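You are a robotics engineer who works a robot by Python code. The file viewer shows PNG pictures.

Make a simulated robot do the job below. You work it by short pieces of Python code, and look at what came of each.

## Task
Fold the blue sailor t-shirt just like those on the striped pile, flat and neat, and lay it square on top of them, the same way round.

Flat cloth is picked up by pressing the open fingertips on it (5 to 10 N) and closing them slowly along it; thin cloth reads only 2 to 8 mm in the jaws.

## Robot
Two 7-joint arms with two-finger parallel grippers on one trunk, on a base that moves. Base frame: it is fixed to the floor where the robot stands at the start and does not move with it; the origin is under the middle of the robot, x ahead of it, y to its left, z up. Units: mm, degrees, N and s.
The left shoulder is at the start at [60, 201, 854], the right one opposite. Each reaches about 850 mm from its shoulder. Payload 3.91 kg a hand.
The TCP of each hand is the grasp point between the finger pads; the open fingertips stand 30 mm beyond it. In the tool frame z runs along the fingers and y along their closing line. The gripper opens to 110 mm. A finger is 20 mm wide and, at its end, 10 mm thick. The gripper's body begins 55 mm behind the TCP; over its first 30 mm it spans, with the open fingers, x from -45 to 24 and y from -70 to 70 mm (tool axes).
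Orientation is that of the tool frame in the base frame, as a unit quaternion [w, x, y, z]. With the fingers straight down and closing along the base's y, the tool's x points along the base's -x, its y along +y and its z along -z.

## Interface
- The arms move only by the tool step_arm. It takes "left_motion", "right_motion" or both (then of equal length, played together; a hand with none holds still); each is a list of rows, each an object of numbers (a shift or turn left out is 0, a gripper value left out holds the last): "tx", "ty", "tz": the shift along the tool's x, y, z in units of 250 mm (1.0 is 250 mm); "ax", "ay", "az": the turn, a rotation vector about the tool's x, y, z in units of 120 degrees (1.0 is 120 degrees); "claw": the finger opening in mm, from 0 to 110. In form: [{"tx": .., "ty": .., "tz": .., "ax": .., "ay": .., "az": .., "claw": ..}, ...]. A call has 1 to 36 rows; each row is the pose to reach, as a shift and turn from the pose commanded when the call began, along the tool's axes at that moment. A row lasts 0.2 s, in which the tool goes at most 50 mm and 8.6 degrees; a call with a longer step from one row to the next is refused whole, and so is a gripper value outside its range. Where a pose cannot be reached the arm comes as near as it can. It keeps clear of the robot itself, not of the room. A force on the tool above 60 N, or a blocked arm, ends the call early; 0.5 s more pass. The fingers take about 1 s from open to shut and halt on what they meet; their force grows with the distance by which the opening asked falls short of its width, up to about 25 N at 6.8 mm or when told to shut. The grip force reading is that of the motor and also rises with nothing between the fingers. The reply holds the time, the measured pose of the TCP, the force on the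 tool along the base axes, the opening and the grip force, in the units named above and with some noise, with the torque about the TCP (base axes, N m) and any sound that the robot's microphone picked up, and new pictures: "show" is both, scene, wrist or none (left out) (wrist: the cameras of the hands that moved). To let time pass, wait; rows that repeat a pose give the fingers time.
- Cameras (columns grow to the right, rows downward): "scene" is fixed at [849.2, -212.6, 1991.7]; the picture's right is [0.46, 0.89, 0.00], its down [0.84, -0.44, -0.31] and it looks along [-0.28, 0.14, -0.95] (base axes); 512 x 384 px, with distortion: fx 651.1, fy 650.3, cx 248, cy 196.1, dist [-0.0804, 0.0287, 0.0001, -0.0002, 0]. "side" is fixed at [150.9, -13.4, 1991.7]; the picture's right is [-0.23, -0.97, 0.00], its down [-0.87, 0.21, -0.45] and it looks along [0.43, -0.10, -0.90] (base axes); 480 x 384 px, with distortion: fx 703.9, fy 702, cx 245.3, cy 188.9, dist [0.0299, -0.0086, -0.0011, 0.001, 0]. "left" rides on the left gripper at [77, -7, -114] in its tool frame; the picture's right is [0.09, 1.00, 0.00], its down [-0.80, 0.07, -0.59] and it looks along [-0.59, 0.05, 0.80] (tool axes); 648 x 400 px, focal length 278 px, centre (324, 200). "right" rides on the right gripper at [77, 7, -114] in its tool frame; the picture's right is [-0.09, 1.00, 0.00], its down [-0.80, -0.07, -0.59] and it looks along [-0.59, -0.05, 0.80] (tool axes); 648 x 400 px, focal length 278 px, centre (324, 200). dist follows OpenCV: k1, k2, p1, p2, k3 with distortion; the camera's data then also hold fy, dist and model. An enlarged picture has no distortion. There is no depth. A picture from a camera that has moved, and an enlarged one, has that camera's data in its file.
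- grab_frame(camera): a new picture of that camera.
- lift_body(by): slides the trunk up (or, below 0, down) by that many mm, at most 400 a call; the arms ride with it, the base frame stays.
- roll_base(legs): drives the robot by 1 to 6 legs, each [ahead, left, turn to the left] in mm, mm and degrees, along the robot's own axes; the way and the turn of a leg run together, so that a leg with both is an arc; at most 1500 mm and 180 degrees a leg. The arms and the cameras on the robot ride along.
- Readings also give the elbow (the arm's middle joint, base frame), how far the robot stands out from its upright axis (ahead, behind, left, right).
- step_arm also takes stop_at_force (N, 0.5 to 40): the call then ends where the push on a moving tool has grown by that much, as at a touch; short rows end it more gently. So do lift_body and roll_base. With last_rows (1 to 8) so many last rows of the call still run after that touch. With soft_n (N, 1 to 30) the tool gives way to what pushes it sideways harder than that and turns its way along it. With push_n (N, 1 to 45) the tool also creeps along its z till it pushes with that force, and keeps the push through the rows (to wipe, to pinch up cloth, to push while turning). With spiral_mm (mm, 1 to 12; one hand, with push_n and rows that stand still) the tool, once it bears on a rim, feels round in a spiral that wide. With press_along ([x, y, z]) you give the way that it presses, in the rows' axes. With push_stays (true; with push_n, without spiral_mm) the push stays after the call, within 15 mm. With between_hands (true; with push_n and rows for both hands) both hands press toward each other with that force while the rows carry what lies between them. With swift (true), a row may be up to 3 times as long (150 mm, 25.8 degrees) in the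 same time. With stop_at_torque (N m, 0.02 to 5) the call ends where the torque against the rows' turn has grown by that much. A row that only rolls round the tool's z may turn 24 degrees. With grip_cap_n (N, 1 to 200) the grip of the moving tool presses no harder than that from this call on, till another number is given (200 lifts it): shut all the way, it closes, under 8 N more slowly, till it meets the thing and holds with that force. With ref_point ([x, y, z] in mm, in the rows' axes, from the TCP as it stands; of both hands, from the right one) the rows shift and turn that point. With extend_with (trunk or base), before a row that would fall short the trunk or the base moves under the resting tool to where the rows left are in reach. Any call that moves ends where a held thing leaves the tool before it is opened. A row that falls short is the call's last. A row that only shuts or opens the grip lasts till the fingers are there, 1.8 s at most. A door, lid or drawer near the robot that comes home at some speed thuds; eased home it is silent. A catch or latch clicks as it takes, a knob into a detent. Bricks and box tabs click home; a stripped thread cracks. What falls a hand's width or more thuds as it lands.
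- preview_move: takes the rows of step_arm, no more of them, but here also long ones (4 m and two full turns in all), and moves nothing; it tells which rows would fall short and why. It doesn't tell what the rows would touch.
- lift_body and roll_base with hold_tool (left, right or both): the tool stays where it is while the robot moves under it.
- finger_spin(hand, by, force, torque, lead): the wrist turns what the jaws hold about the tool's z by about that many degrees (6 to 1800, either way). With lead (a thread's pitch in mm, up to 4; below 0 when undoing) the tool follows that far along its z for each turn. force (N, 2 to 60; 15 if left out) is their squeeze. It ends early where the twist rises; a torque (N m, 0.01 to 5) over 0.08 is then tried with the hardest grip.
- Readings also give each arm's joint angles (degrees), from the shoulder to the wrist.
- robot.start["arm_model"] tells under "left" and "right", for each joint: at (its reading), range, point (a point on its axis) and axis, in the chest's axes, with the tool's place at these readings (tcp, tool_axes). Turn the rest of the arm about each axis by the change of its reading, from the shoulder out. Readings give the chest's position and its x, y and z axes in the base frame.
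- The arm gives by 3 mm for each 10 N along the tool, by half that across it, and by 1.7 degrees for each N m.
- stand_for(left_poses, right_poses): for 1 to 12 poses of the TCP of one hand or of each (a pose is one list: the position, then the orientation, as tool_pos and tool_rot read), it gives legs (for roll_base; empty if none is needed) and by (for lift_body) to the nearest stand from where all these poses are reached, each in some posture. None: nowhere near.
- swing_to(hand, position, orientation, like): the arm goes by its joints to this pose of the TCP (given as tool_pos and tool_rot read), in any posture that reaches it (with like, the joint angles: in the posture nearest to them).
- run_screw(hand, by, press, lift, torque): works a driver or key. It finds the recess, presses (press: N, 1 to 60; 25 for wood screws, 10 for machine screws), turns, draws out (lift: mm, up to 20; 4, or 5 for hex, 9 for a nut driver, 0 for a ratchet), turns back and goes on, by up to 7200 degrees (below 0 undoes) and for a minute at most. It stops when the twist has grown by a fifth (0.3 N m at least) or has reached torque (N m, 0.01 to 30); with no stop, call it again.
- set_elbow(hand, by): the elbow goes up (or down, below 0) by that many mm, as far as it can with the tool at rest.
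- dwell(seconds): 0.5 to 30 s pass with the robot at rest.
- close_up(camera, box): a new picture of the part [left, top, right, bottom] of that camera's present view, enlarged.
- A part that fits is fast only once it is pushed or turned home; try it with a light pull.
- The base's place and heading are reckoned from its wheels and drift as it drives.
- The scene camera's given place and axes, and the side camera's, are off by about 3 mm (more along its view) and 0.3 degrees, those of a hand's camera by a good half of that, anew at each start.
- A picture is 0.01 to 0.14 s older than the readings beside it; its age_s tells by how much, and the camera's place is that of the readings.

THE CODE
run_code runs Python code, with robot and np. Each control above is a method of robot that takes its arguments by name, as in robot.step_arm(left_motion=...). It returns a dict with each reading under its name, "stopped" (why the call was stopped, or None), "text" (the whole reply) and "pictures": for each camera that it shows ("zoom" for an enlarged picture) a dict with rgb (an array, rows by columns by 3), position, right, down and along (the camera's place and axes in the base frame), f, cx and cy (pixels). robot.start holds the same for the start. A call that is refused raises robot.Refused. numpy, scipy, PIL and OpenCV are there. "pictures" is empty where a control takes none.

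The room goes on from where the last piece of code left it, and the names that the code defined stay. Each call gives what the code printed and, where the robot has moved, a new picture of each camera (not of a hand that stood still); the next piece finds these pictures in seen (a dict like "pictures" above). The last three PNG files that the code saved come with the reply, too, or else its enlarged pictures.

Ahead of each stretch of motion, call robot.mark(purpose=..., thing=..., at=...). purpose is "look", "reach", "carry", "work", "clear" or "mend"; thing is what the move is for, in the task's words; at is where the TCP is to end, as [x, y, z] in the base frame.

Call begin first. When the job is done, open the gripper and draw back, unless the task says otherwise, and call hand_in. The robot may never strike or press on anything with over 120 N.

Request:
begin()

```text
The code runs in /workdir/runs/start0.
time: 0.0
left_tool_pos: [437.3, 85.0, 1090.0]
left_tool_rot: [-0.001, 0.0, 1.0, 0.0]
left_wrist_force: [0.0, 0.0, 0.0]
left_torque: [0.0, 0.0, 0.0]
left_gripper_width: 110.0
left_grip_force: 0.0
left_joint angles: [-36.0, 27.2, -2.4, 48.9, -17.0, 114.4, 28.1]
left_elbow: [185.0, 219.0, 1167.0]
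right_tool_pos: [387.4, -220.2, 1092.8]
right_tool_rot: [-0.001, 0.0, 1.0, -0.001]
right_wrist_force: [0.0, 0.0, 0.0]
right_torque: [0.0, 0.0, 0.0]
right_gripper_width: 110.0
right_grip_force: 0.1
right_joint angles: [-10.9, 9.5, 14.8, 63.9, -22.6, 114.3, 17.7]
right_elbow: [115.0, -306.0, 1170.0]
trunk travel left (down, up): [-298.0, 292.0]
robot x, y, heading: [-0.8, 3.0, 0.0]
stands out: [490.0, 290.0, 300.0, 380.0]
chest position: [1.3, -0.3, 853.4]
chest axes: [[1.0, 0.0, -0.0016], [0.0, 1.0, 0.0004], [0.0016, -0.0004, 1.0]]
at 0 s; pictures: scene, right, left, side
```

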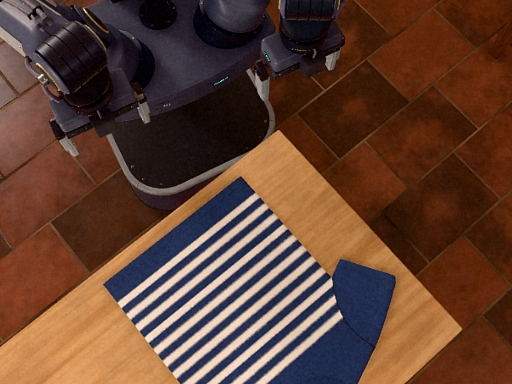

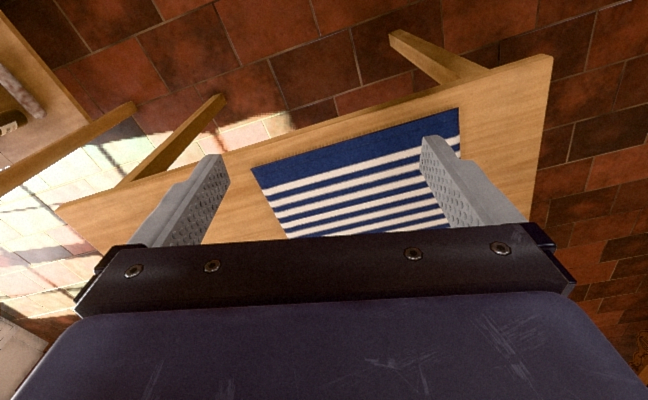

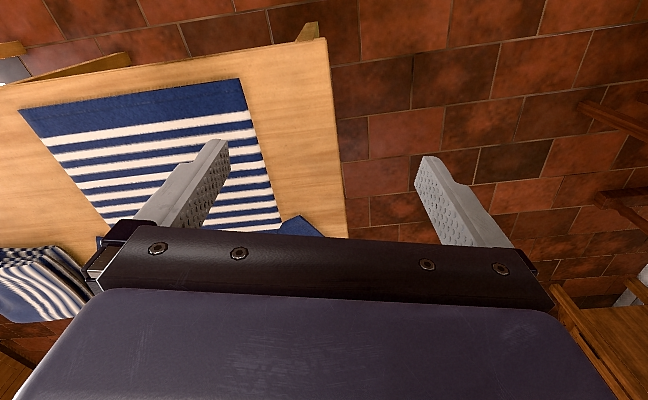

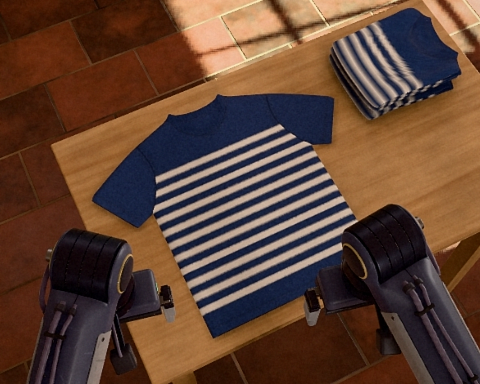

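```python
import numpy as np, cv2
from PIL import Image
print(robot.start.keys())
for k,v in robot.start['pictures'].items():
    print(k,{a:b for a,b in v.items() if a!='rgb'}, v['rgb'].shape)
r=robot.close_up(camera='side',box=[320,0,480,128])
print(r['text'])
z=r['pictures']['zoom']; print({a:b for a,b in z.items() if a!='rgb'}, z['rgb'].shape)
Image.fromarray(z['rgb']).save('pile.png'); Zp=z
r=robot.close_up(camera='side',box=[70,70,370,345])
z=r['pictures']['zoom']; Zs=z
Image.fromarray(z['rgb']).save('shirt.png')
print(robot.start['arm_model'])
```

```text
dict_keys(['stopped', 'text', 'time', 'left_tool_pos', 'left_tool_rot', 'left_wrist_force', 'left_torque', 'left_gripper_width', 'left_grip_force', 'left_joint angles', 'left_elbow', 'right_tool_pos', 'right_tool_rot', 'right_wrist_force', 'right_torque', 'right_gripper_width', 'right_grip_force', 'right_joint angles', 'right_elbow', 'trunk travel left (down, up)', 'robot x, y, heading', 'stands out', 'chest position', 'chest axes', 'pictures', 'arm_model'])
scene {'position': array([ 849.2, -212.6, 1991.7]), 'right': array([0.4622, 0.8868, 0.    ]), 'down': array([ 0.8424, -0.4391, -0.3123]), 'along': array([-0.277 ,  0.1444, -0.95  ]), 'f': 651.1, 'cx': 248.0, 'cy': 196.1, 'fy': 650.3, 'dist': array([-0.0804,  0.0287,  0.0001, -0.0002,  0.    ]), 'model': 'radial', 'age_s': 0.046} (384, 512, 3)
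right {'position': array([ 311.3, -212.7, 1207.4]), 'right': array([ 0.0875,  0.9962, -0.0011]), 'down': array([ 0.8017, -0.0699,  0.5937]), 'along': array([ 0.5914, -0.0529, -0.8047]), 'f': 278.5, 'cx': 324.0, 'cy': 200.0, 'age_s': 0.047} (400, 648, 3)
left {'position': array([ 361.4,   76.9, 1204.9]), 'right': array([-8.96e-02,  9.96e-01,  8.00e-04]), 'down': array([0.8017, 0.0717, 0.5934]), 'along': array([ 0.591 ,  0.0538, -0.805 ]), 'f': 278.5, 'cx': 324.0, 'cy': 200.0, 'age_s': 0.03} (400, 648, 3)
side {'position': array([ 150.9,  -13.4, 1991.7]), 'right': array([-0.2326, -0.9726,  0.    ]), 'down': array([-0.8707,  0.2083, -0.4455]), 'along': array([ 0.4333, -0.1036, -0.8953]), 'f': 703.9, 'cx': 245.3, 'cy': 188.9, 'fy': 702.0, 'dist': array([ 0.0299, -0.0086, -0.0011,  0.001 ,  0.    ]), 'model': 'radial', 'age_s': 0.056} (384, 480, 3)
3.00 times; it has an f, cx and cy of its own
{'position': array([ 150.9,  -13.4, 1991.7]), 'right': array([-0.2326, -0.9726,  0.    ]), 'down': array([-0.8707,  0.2083, -0.4455]), 'along': array([ 0.4333, -0.1036, -0.8953]), 'f': 2111.8, 'cx': -222.1, 'cy': 566.1, 'age_s': 0.056} (384, 480, 3)
{'left': {'at': [-35.99, 27.18, -2.4, 48.95, -17.03, 114.37, 28.13], 'range': [[-129.0, 129.0], [-84.0, 118.0], [-147.0, 147.0], [2.0, 152.0], [-164.0, 164.0], [-115.0, 115.0], [-172.0, 172.0]], 'point': [[58.9, 146.5, -150.9], [58.7, 201.7, 0.2], [96.0, 207.1, 94.4], [183.1, 219.8, 314.0], [263.3, 176.9, 355.3], [433.6, 85.9, 443.1], [433.7, 85.9, 373.1]], 'axis': [[-0.0015, 0.3433, 0.9393], [0.5881, 0.7599, -0.2768], [-0.3681, -0.0533, -0.9283], [0.5574, 0.7864, -0.2662], [-0.8029, 0.4291, -0.4138], [0.4711, 0.8821, 0.0004], [-0.0013, 0.0002, 1.0]], 'slides': [False, False, False, False, False, False, False], 'tcp': [433.9, 85.8, 238.1], 'tool_axes':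 [[-1.0, -0.0003, -0.0013], [-0.0003, 1.0, -0.0002], [0.0013, -0.0002, -1.0]]}, 'right': {'at': [-10.91, 9.48, 14.79, 63.88, -22.58, 114.3, 17.67], 'range': [[-129.0, 129.0], [-84.0, 118.0], [-147.0, 147.0], [2.0, 152.0], [-164.0, 164.0], [-115.0, 115.0], [-172.0, 172.0]], 'point': [[58.9, -145.9, -150.8], [58.7, -201.1, 0.4], [74.9, -232.4, 95.5], [112.8, -305.4, 317.3], [199.5, -277.7, 358.5], [383.6, -219.0, 446.0], [383.7, -219.1, 376.0]], 'axis': [[0.0015, 0.3425, -0.9395], [-0.1898, 0.9225, 0.336], [0.1602, -0.3086, 0.9376], [-0.4308, 0.8328, 0.3477], [0.868, 0.2768, 0.4124], [-0.3029, 0.953, -0.0022], [0.0016, -0.0018, -1.0]], 'slides': [False, False, False, False, False, False, False], 'tcp': [384.0, -219.4, 241.0], 'tool_axes': [[-1.0, 0.0008, -0.0016], [0.0008, 1.0, -0.0018], [0.0016, -0.0018, -1.0]]}}
at 0 s; pictures: pile.png, shirt.png
```

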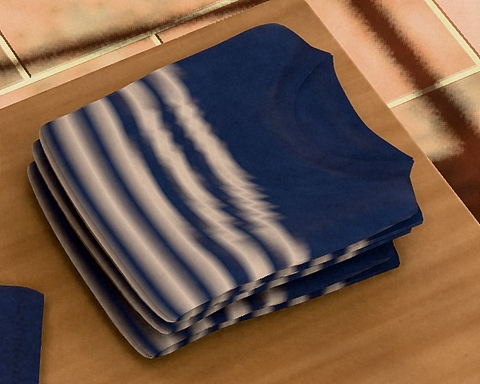

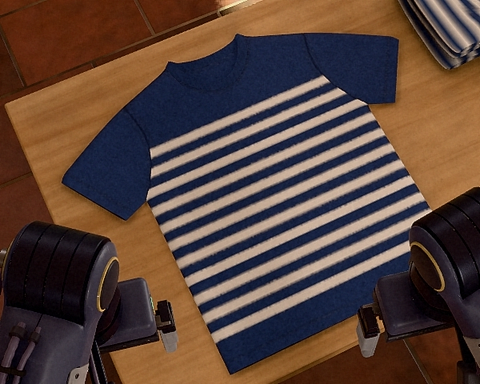

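```python
def up(z,s=2,gam=0.7):
    a=(255*(z['rgb']/255.)**gam).astype(np.uint8)
    return Image.fromarray(a).resize((a.shape[1]*s,a.shape[0]*s),Image.LANCZOS)
r=robot.close_up(camera='side',box=[155,75,245,147]); Zc=r['pictures']['zoom']; up(Zc,2,0.55).save('a.png')
r=robot.close_up(camera='side',box=[385,0,480,76]); Zc2=r['pictures']['zoom']; up(Zc2,2,0.55).save('b.png')
r=robot.close_up(camera='side',box=[355,55,465,143]); Zc3=r['pictures']['zoom']; up(Zc3,2,0.55).save('c.png')
```

```text
at 0 s; pictures: a.png, b.png, c.png
```

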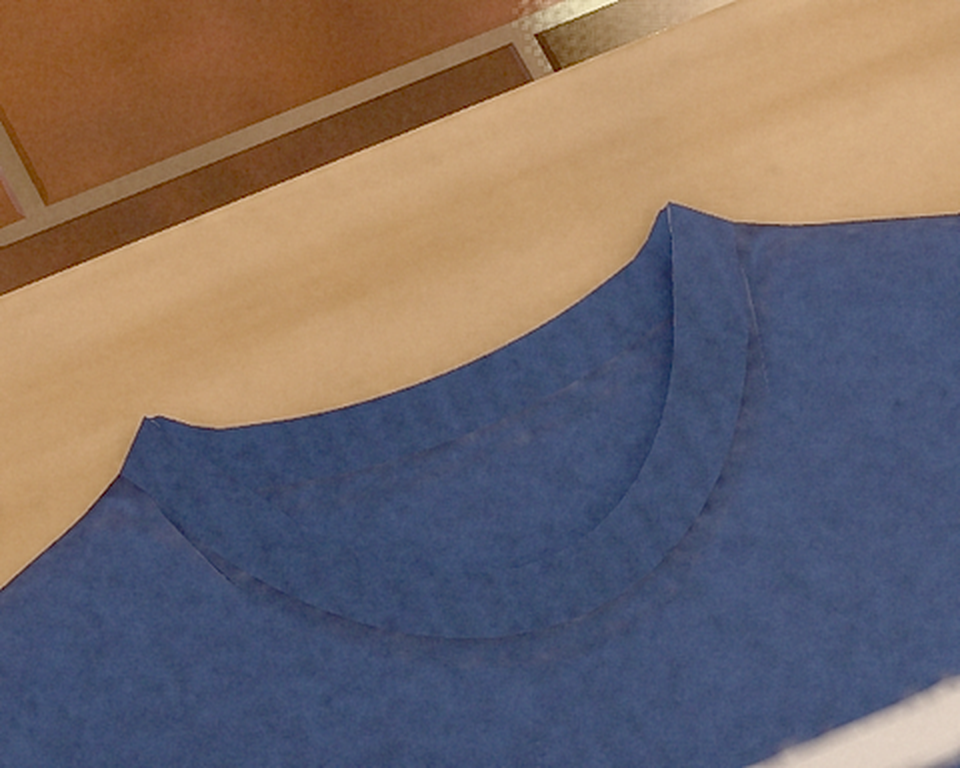

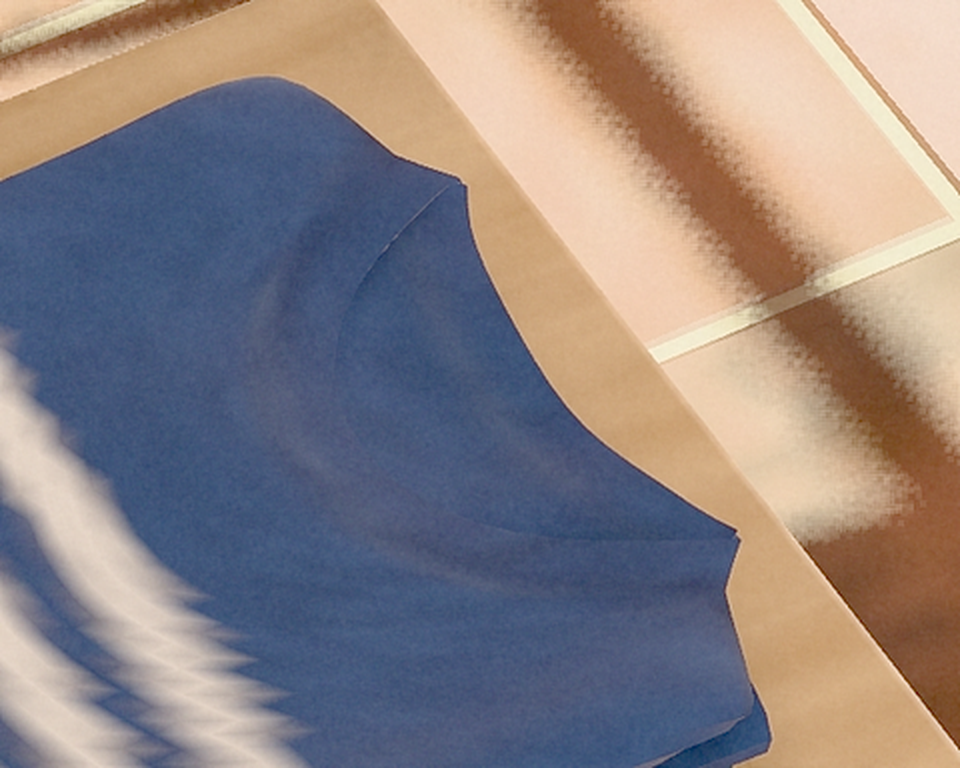

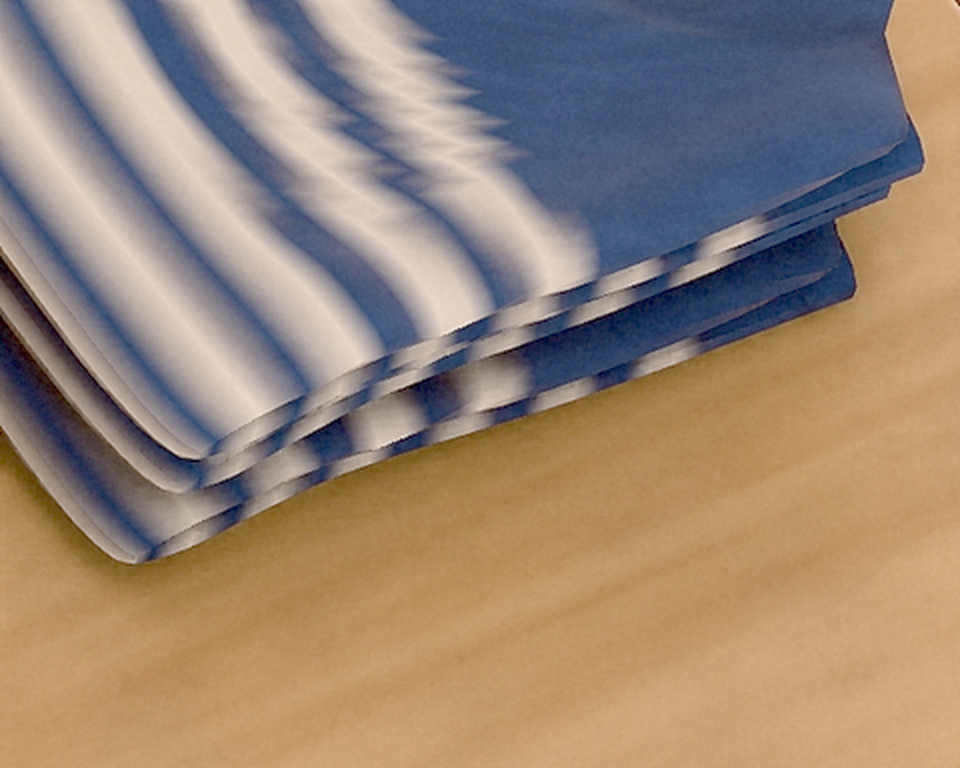

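```python
def K(c): return np.array([[c['f'],0,c['cx']],[0,c.get('fy',c['f']),c['cy']],[0,0,1.]])
def Rm(c): return np.array([c['right'],c['down'],c['along']],float)
def ray(c,u,v):
    d=c.get('dist',None)
    p=cv2.undistortPoints(np.array([[[u,v]]],float),K(c),None if d is None else np.array(d,float))[0,0]
    r=Rm(c).T@np.array([p[0],p[1],1.]); return r/np.linalg.norm(r)
def onz(c,u,v,z):
    r=ray(c,u,v); o=np.array(c['position'],float); return o+r*(z-o[2])/r[2]
def proj(c,P):
    P=np.atleast_2d(np.array(P,float)); Q=(P-np.array(c['position']))@Rm(c).T
    d=c.get('dist',None)
    uv,_=cv2.projectPoints(Q.reshape(-1,1,3),np.zeros(3),np.zeros(3),K(c),None if d is None else np.array(d,float))
    return uv.reshape(-1,2)
def tri(obs):
    A=np.zeros((3,3));b=np.zeros(3)
    for c,u,v in obs:
        r=ray(c,u,v);M=np.eye(3)-np.outer(r,r);A+=M;b+=M@np.array(c['position'])
    P=np.linalg.solve(A,b)
    return P,[np.round(proj(c,P)[0]-[u,v],1) for c,u,v in obs]
S=robot.start['pictures']
sc,sd=S['scene'],S['side']
print('hem L',tri([(sc,241,177),(sd,213.5,337.5),(S['left'],238,78),(S['right'],458,108)]))
print('hem L',tri([(sc,241,177),(sd,213.5,337.5)]))
print('hem R',tri([(sc,104,284),(S['left'],18,110),(S['right'],251,168)]))
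print('sleeve L out',tri([(sc,395.5,276),(sd,93,200)]))
print('sleeve L in',tri([(sc,340,259),(sd,139,227)]))
print('table far L',tri([(sc,461.5,329),(sd,51.5,144)]))
print('table near L',tri([(sc,279,130),(S['left'],326,38),(S['right'],553,56)]))
def ortho(c,z,x0,x1,y0,y1,s=1.0,gam=0.8):
    # picture: up=+x, left=+y
    xs=np.arange(x1,x0,-1/s); ys=np.arange(y1,y0,-1/s)
    X,Y=np.meshgrid(xs,ys,indexing='ij')
    P=np.stack([X.ravel(),Y.ravel(),np.full(X.size,z)],1)
    Q=(P-np.array(c['position']))@Rm(c).T
    xn=Q[:,0]/Q[:,2]; yn=Q[:,1]/Q[:,2]
    d=c.get('dist',None)
    if d is not None:
        r2=xn**2+yn**2; k=1+d[0]*r2+d[1]*r2**2+d[4]*r2**3
        xn,yn=xn*k+2*d[2]*xn*yn+d[3]*(r2+2*xn**2), yn*k+d[2]*(r2+2*yn**2)+2*d[3]*xn*yn
    u=xn*c['f']+c['cx']; v=yn*c.get('fy',c['f'])+c['cy']
    u[Q[:,2]<=0]=-10
    im=cv2.remap(c['rgb'],u.reshape(X.shape).astype(np.float32),v.reshape(X.shape).astype(np.float32),cv2.INTER_CUBIC)
    return (255*(im/255.)**gam).astype(np.uint8)
def grid(im,x0,x1,y0,y1,s,step=100):
    im=im.copy(); ov=im.copy()
    for x in range(int(np.ceil(x0/step))*step,int(x1),step):
        r=int((x1-x)*s); cv2.line(ov,(0,r),(im.shape[1],r),(0,255,0),1); cv2.putText(im,str(x),(2,r-2),0,0.4,(0,255,0),1);cv2.putText(ov,str(x),(2,r-2),0,0.4,(0,255,0),1)
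    for y in range(int(np.ceil(y0/step))*step,int(y1),step):
        c=int((y1-y)*s); cv2.line(ov,(c,0),(c,im.shape[0]),(0,255,0),1); cv2.putText(im,str(y),(c+2,12),0,0.4,(0,255,0),1);cv2.putText(ov,str(y),(c+2,12),0,0.4,(0,255,0),1)
    return cv2.addWeighted(im,0.65,ov,0.35,0)
```

```text
hem L (array([461.75871255, -29.90816313, 803.56483239]), [array([-1.8,  0.8]), array([-1.2,  0.8]), array([ 0.5, -0.3]), array([0.8, 1.1])])
hem L (array([462.40854577, -29.34658171, 807.51105732]), [array([-1.4,  0.3]), array([-1.7, -0.1])])
hem R (array([ 532.0858369 , -349.86125045,  805.46339537]), [array([-1.4,  0.7]), array([-1.2, -1.2]), array([2.4, 0.6])])
sleeve L out (array([767.50275996, 133.61582388, 809.74602446]), [array([-1.6,  0.3]), array([-1.7, -0.2])])
sleeve L in (array([692.27540928,  58.87408158, 811.59883915]), [array([-1.2,  0.2]), array([-1.3, -0.1])])
table far L (array([908.09721043, 193.45718756, 804.79110968]), [array([-0.5,  0.1]), array([-0.5, -0.1])])
table near L (array([404.88460032,  86.06147791, 794.50513779]), [array([-1.3,  0.5]), array([ 1.8, -0.5]), array([0.4, 0.9])])
at 0 s; pictures: none, as the robot has not moved
```

```python
ZT=803
box=(350,1300,-1000,300)
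im=ortho(sd,ZT,*box,s=0.9); Image.fromarray(grid(im,*box,0.9)).save('a.png')
im=ortho(sc,ZT,*box,s=0.9); Image.fromarray(grid(im,*box,0.9)).save('b.png')
r=robot.close_up(camera='left',box=[0,230,140,340]); Zl=r['pictures']['zoom']; up(Zl,2,0.6).save('c.png')
```

```text
at 0 s; pictures: a.png, b.png, c.png
```

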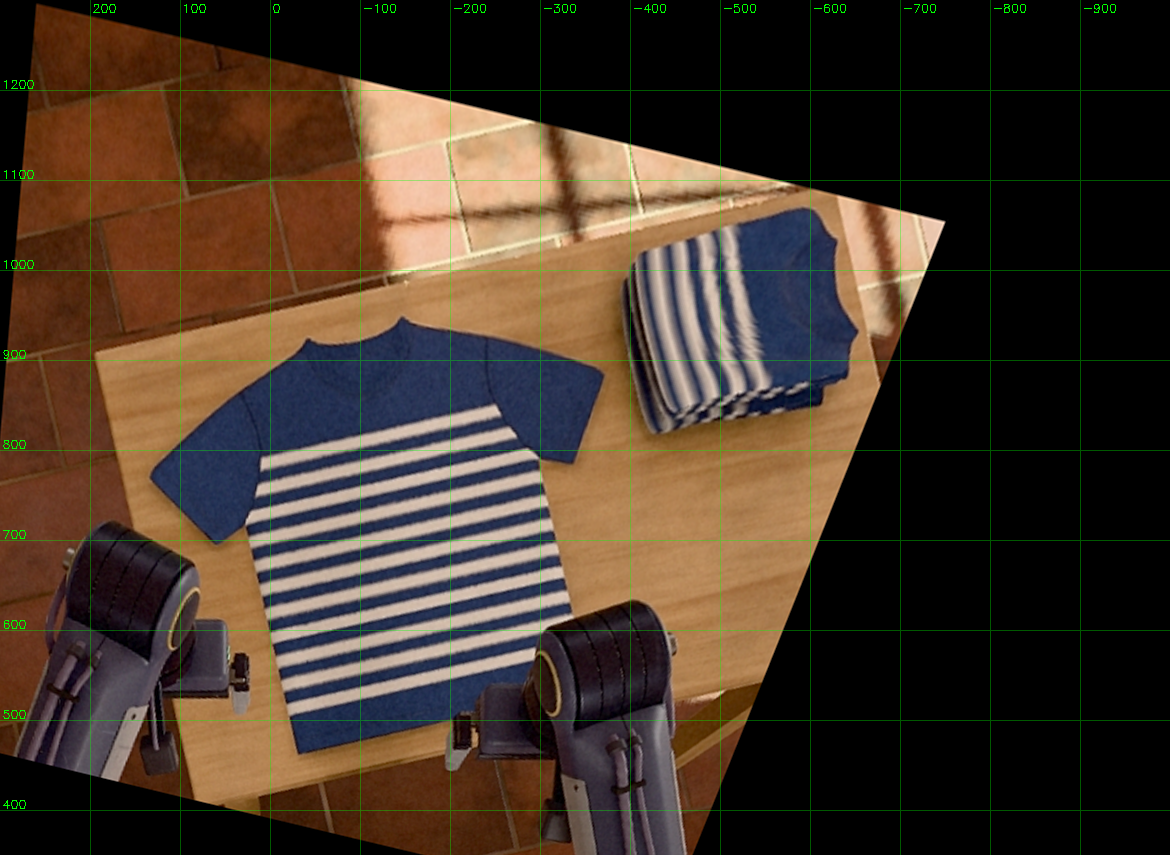

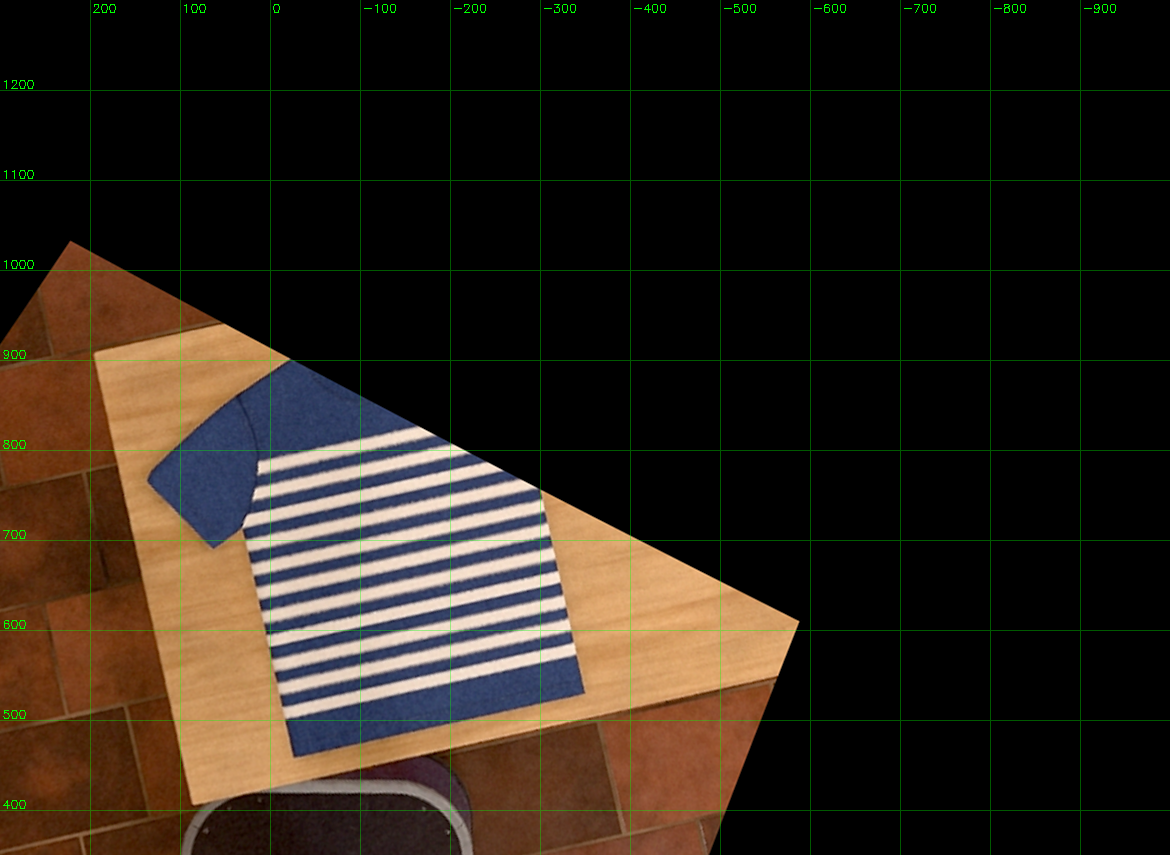

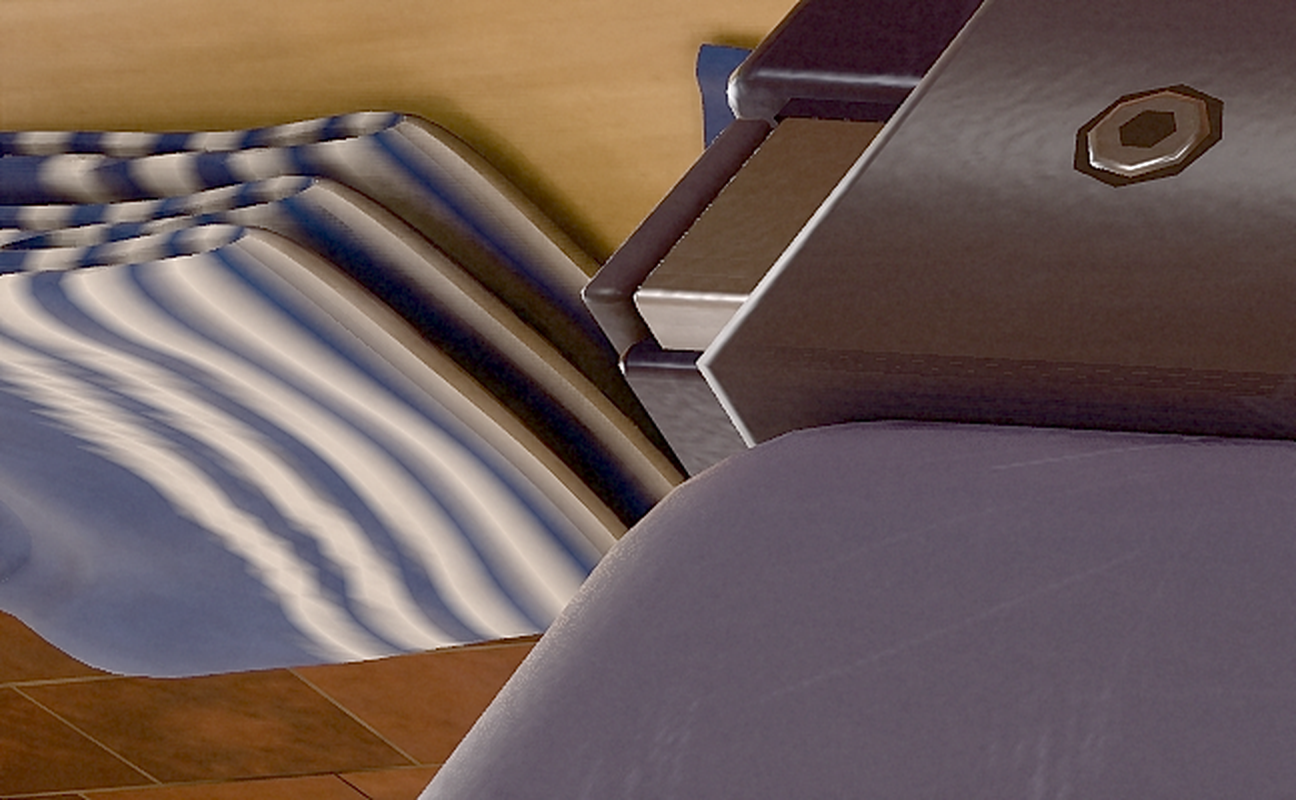

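```python
r=robot.close_up(camera='scene',box=[40,0,340,225]); Zb=r['pictures']['zoom']; up(Zb,2,0.5).save('a.png')
box=(-500,1500,-1900,1300)
im=ortho(S['right'],0,*box,s=0.35); Image.fromarray(grid(im,*box,0.35,200)).save('b.png')
im=ortho(S['left'],0,*box,s=0.35); Image.fromarray(grid(im,*box,0.35,200)).save('c.png')
```

```text
at 0 s; pictures: a.png, b.png, c.png
```

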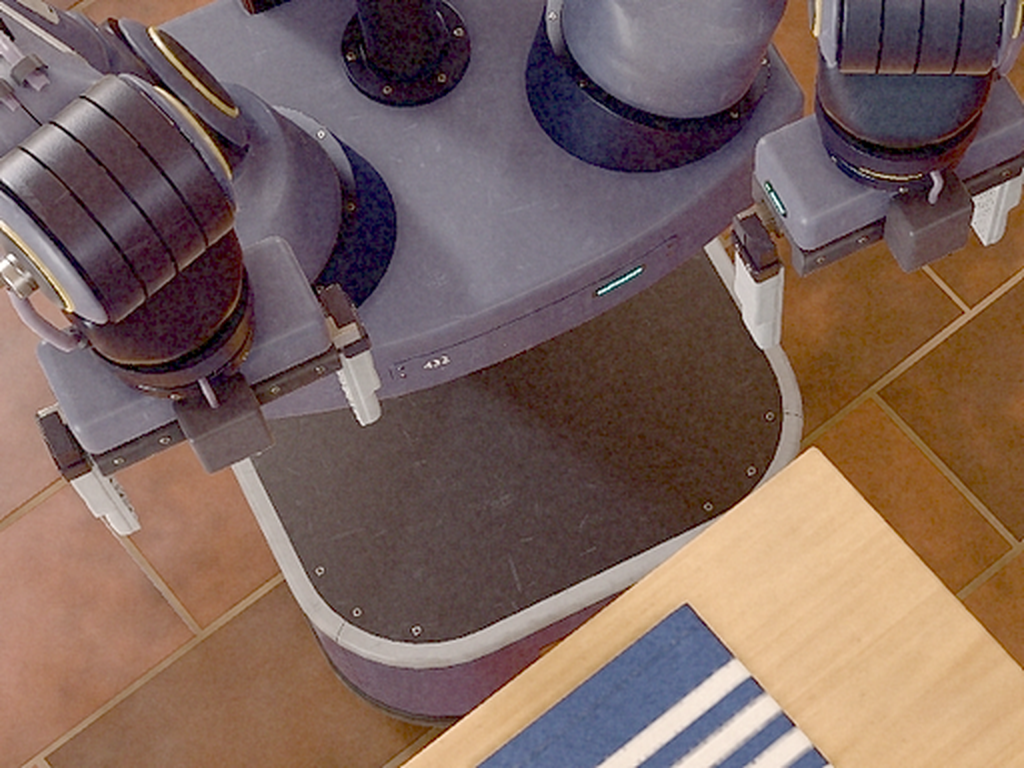

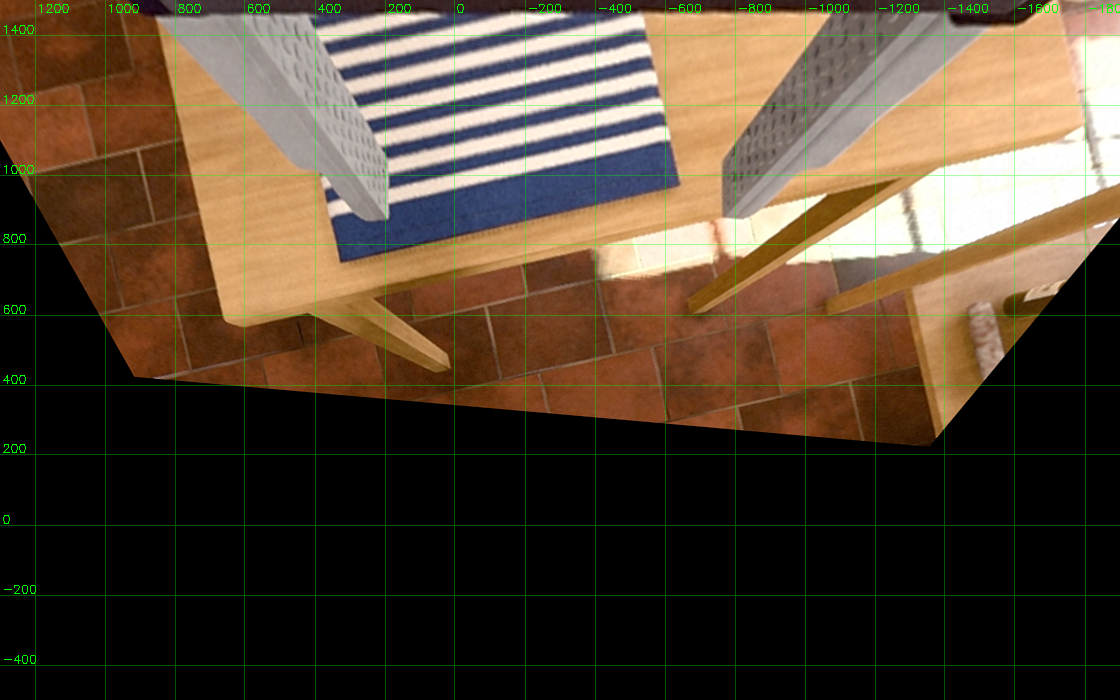

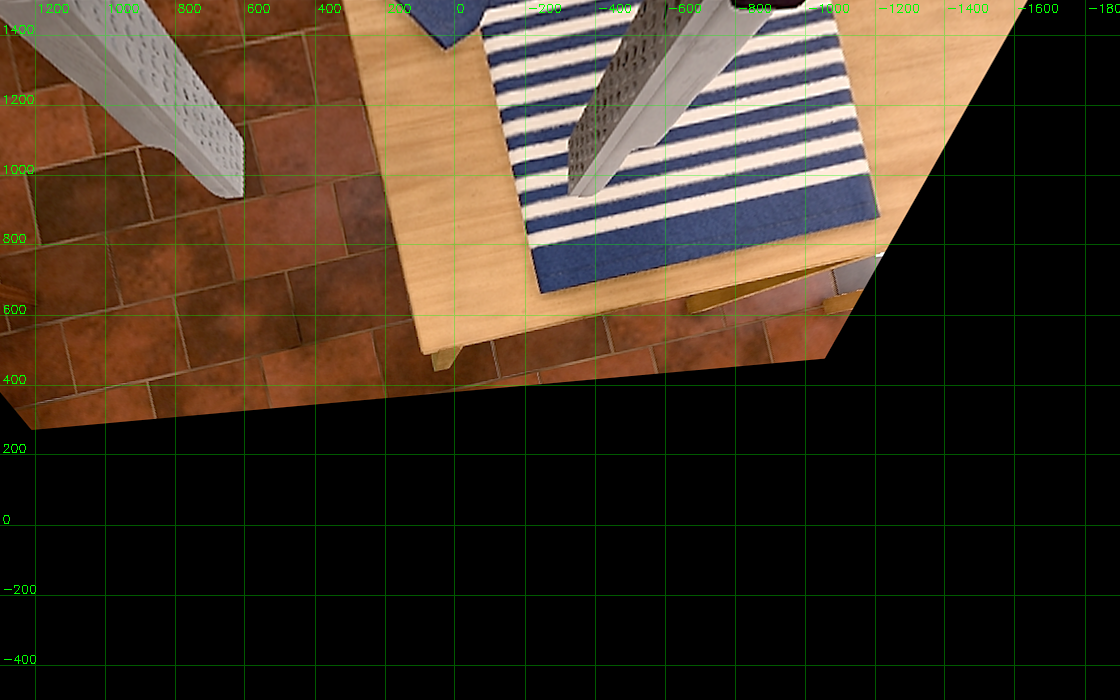

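```python
for z in [200,250,300,350,400]:
    print(z,[np.round(onz(Zb,u/2,v/2,z)[:2]) for u,v in [(320,570),(769,416),(416,630),(708,507),(560,615),(280,560),(790,380)]])
for z in [600,650,700]:
    print('chest',z,[np.round(onz(Zb,u/2,v/2,z)[:2]) for u,v in [(530,290),(800,100),(330,365),(545,340),(640,95),(405,50)]])
from scipy.spatial.transform import Rotation as Rot, Slerp
from scipy.optimize import least_squares
AM=robot.start['arm_model']
def fk(h,q,full=False):
    m=AM[h]; R=np.eye(3); t=np.zeros(3); pts=[]
    for i in range(7):
        p=np.array(m['point'][i]); a=np.array(m['axis'][i]); a=a/np.linalg.norm(a)
        pts.append(R@p+t)
        Ri=Rot.from_rotvec(a*np.radians(q[i]-m['at'][i])).as_matrix()
        t=R@(p-Ri@p)+t; R=R@Ri
    T=R@np.array(m['tcp'])+t; A=R@np.array(m['tool_axes']).T
    return (T,A,pts) if full else (T,A)
for h in ['left','right']:
    T,A,pts=fk(h,AM[h]['at'],True)
    print(np.linalg.norm(pts[3]-pts[1]),np.linalg.norm(pts[5]-pts[3]))
    for e in [2,20,40,60,90,120,152]:
        q=list(AM[h]['at']); q[3]=e; T,A,pts=fk(h,q,True); print(e,round(np.linalg.norm(pts[5]-pts[1])),end='; ')
    print()
```

```text
200 [array([  87., -201.]), array([139., 217.]), array([ 177., -150.]), array([192., 128.]), array([222., -33.]), array([  63., -228.]), array([116., 250.])]
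250 [array([ 109., -201.]), array([159., 205.]), array([ 195., -152.]), array([210., 118.]), array([239., -38.]), array([  85., -228.]), array([137., 237.])]
300 [array([ 130., -201.]), array([178., 193.]), array([ 214., -153.]), array([228., 109.]), array([257., -43.]), array([ 107., -227.]), array([157., 224.])]
350 [array([ 151., -202.]), array([198., 181.]), array([ 233., -155.]), array([247.,  99.]), array([274., -48.]), array([ 128., -227.]), array([178., 211.])]
400 [array([ 172., -202.]), array([218., 169.]), array([ 252., -157.]), array([265.,  90.]), array([292., -53.]), array([ 150., -226.]), array([198., 199.])]
chest 600 [array([133.,  16.]), array([ 84., 260.]), array([ 120., -134.]), array([173.,   9.]), array([ 27., 158.]), array([-88.,  21.])]
chest 650 [array([158.,   8.]), array([112., 243.]), array([ 147., -137.]), array([197.,   1.]), array([ 56., 145.]), array([-54.,  13.])]
chest 700 [array([184.,  -0.]), array([139., 226.]), array([ 173., -139.]), array([221.,  -7.]), array([ 86., 131.]), array([-20.,   5.])]
338.04350311757213 312.0036377993052
2 650; 20 640; 40 611; 60 563; 90 460; 120 326; 152 159; 
337.980635539967 312.0277071030712
2 650; 20 640; 40 611; 60 563; 90 460; 120 326; 152 159;
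at 0 s; pictures: none, as the robot has not moved
```

```python
for a,b in [((205,460),(243,229)),((190,492),(315,180)),((140,562),(405,115))]:
    print(tri([(Zc3,a[0]/2,a[1]/2),(Zl,b[0]/2,b[1]/2)]))
TH=np.radians(12.2); O=np.array([405.,86.])
U=np.array([np.cos(TH),np.sin(TH),0]); V=np.array([-np.sin(TH),np.cos(TH),0]); Zv=np.array([0,0,1.])
def W(u,v,z): return np.array([O[0],O[1],0])+u*U+v*V+z*Zv
def T_(P): 
    P=np.array(P,float); d=P-np.array([O[0],O[1],0]); return np.array([d@U,d@V,P[2]])
def orthoT(c,z,u0,u1,v0,v1,s=1.0,gam=0.7):
    us=u1-np.arange(int((u1-u0)*s))/s; vs=v1-np.arange(int((v1-v0)*s))/s
    A,B=np.meshgrid(us,vs,indexing='ij')
    P=np.array([O[0],O[1],z])+A.reshape(-1,1)*U+B.reshape(-1,1)*V
    Q=(P-np.array(c['position']))@Rm(c).T
    xn=Q[:,0]/Q[:,2]; yn=Q[:,1]/Q[:,2]
    d=c.get('dist',None)
    if d is not None:
        r2=xn**2+yn**2; k=1+d[0]*r2+d[1]*r2**2+d[4]*r2**3
        xn,yn=xn*k+2*d[2]*xn*yn+d[3]*(r2+2*xn**2), yn*k+d[2]*(r2+2*yn**2)+2*d[3]*xn*yn
    u=xn*c['f']+c['cx']; v=yn*c.get('fy',c['f'])+c['cy']; u[Q[:,2]<=0]=-10
    im=cv2.remap(c['rgb'],u.reshape(A.shape).astype(np.float32),v.reshape(A.shape).astype(np.float32),cv2.INTER_CUBIC,borderMode=cv2.BORDER_CONSTANT)
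    m=(u>=1)&(v>=1)&(u<c['rgb'].shape[1]-2)&(v<c['rgb'].shape[0]-2)
    return (255*(im/255.)**gam).astype(np.uint8), m.reshape(A.shape)
def mosaic(cam,z,box,s,name,step=50,tile=120,gam=0.7):
    u0,u1,v0,v1=box
    c=robot.grab_frame(camera=cam)['pictures'][cam]
    H,Wd=c['rgb'].shape[:2]
    uv=proj(c,[W(a,b,z) for a in (u0,u1) for b in (v0,v1)])
    l,t=np.maximum(uv.min(0),0); r_,b_=np.minimum(uv.max(0),[Wd,H])
    im,m=orthoT(c,z,*box,s=s,gam=gam)
    th=tile*H/Wd
    for x in np.arange(l,r_,tile-6):
        for y in np.arange(t,b_,th-6):
            x0=int(min(x,Wd-tile)); y0=int(min(y,H-th))
            zz=robot.close_up(camera=cam,box=[x0,y0,x0+tile,int(y0+th)])['pictures']['zoom']
            i2,m2=orthoT(zz,z,*box,s=s,gam=gam); im[m2]=i2[m2]
    Image.fromarray(grid(im,*box,s,step)).save(name); return im
M0=mosaic('side',804,(-20,540,-600,20),2,'a.png',tile=160)
MP=mosaic('side',850,(250,530,-860,-540),3.5,'b.png')
MP0=mosaic('side',808,(250,530,-860,-540),3.5,'c.png')
```

```text
(array([ 814.29604774, -433.66266861,  849.58917598]), [array([-1., -1.]), array([-0.7, -1. ])])
(array([ 819.99397036, -435.80140536,  827.44491493]), [array([-1.3, -1.2]), array([-0.9, -1.3])])
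(array([ 816.8011493 , -426.83480784,  805.90554893]), [array([-0.8, -0.7]), array([-0.4, -0.8])])
at 0 s; pictures: a.png, b.png, c.png
```

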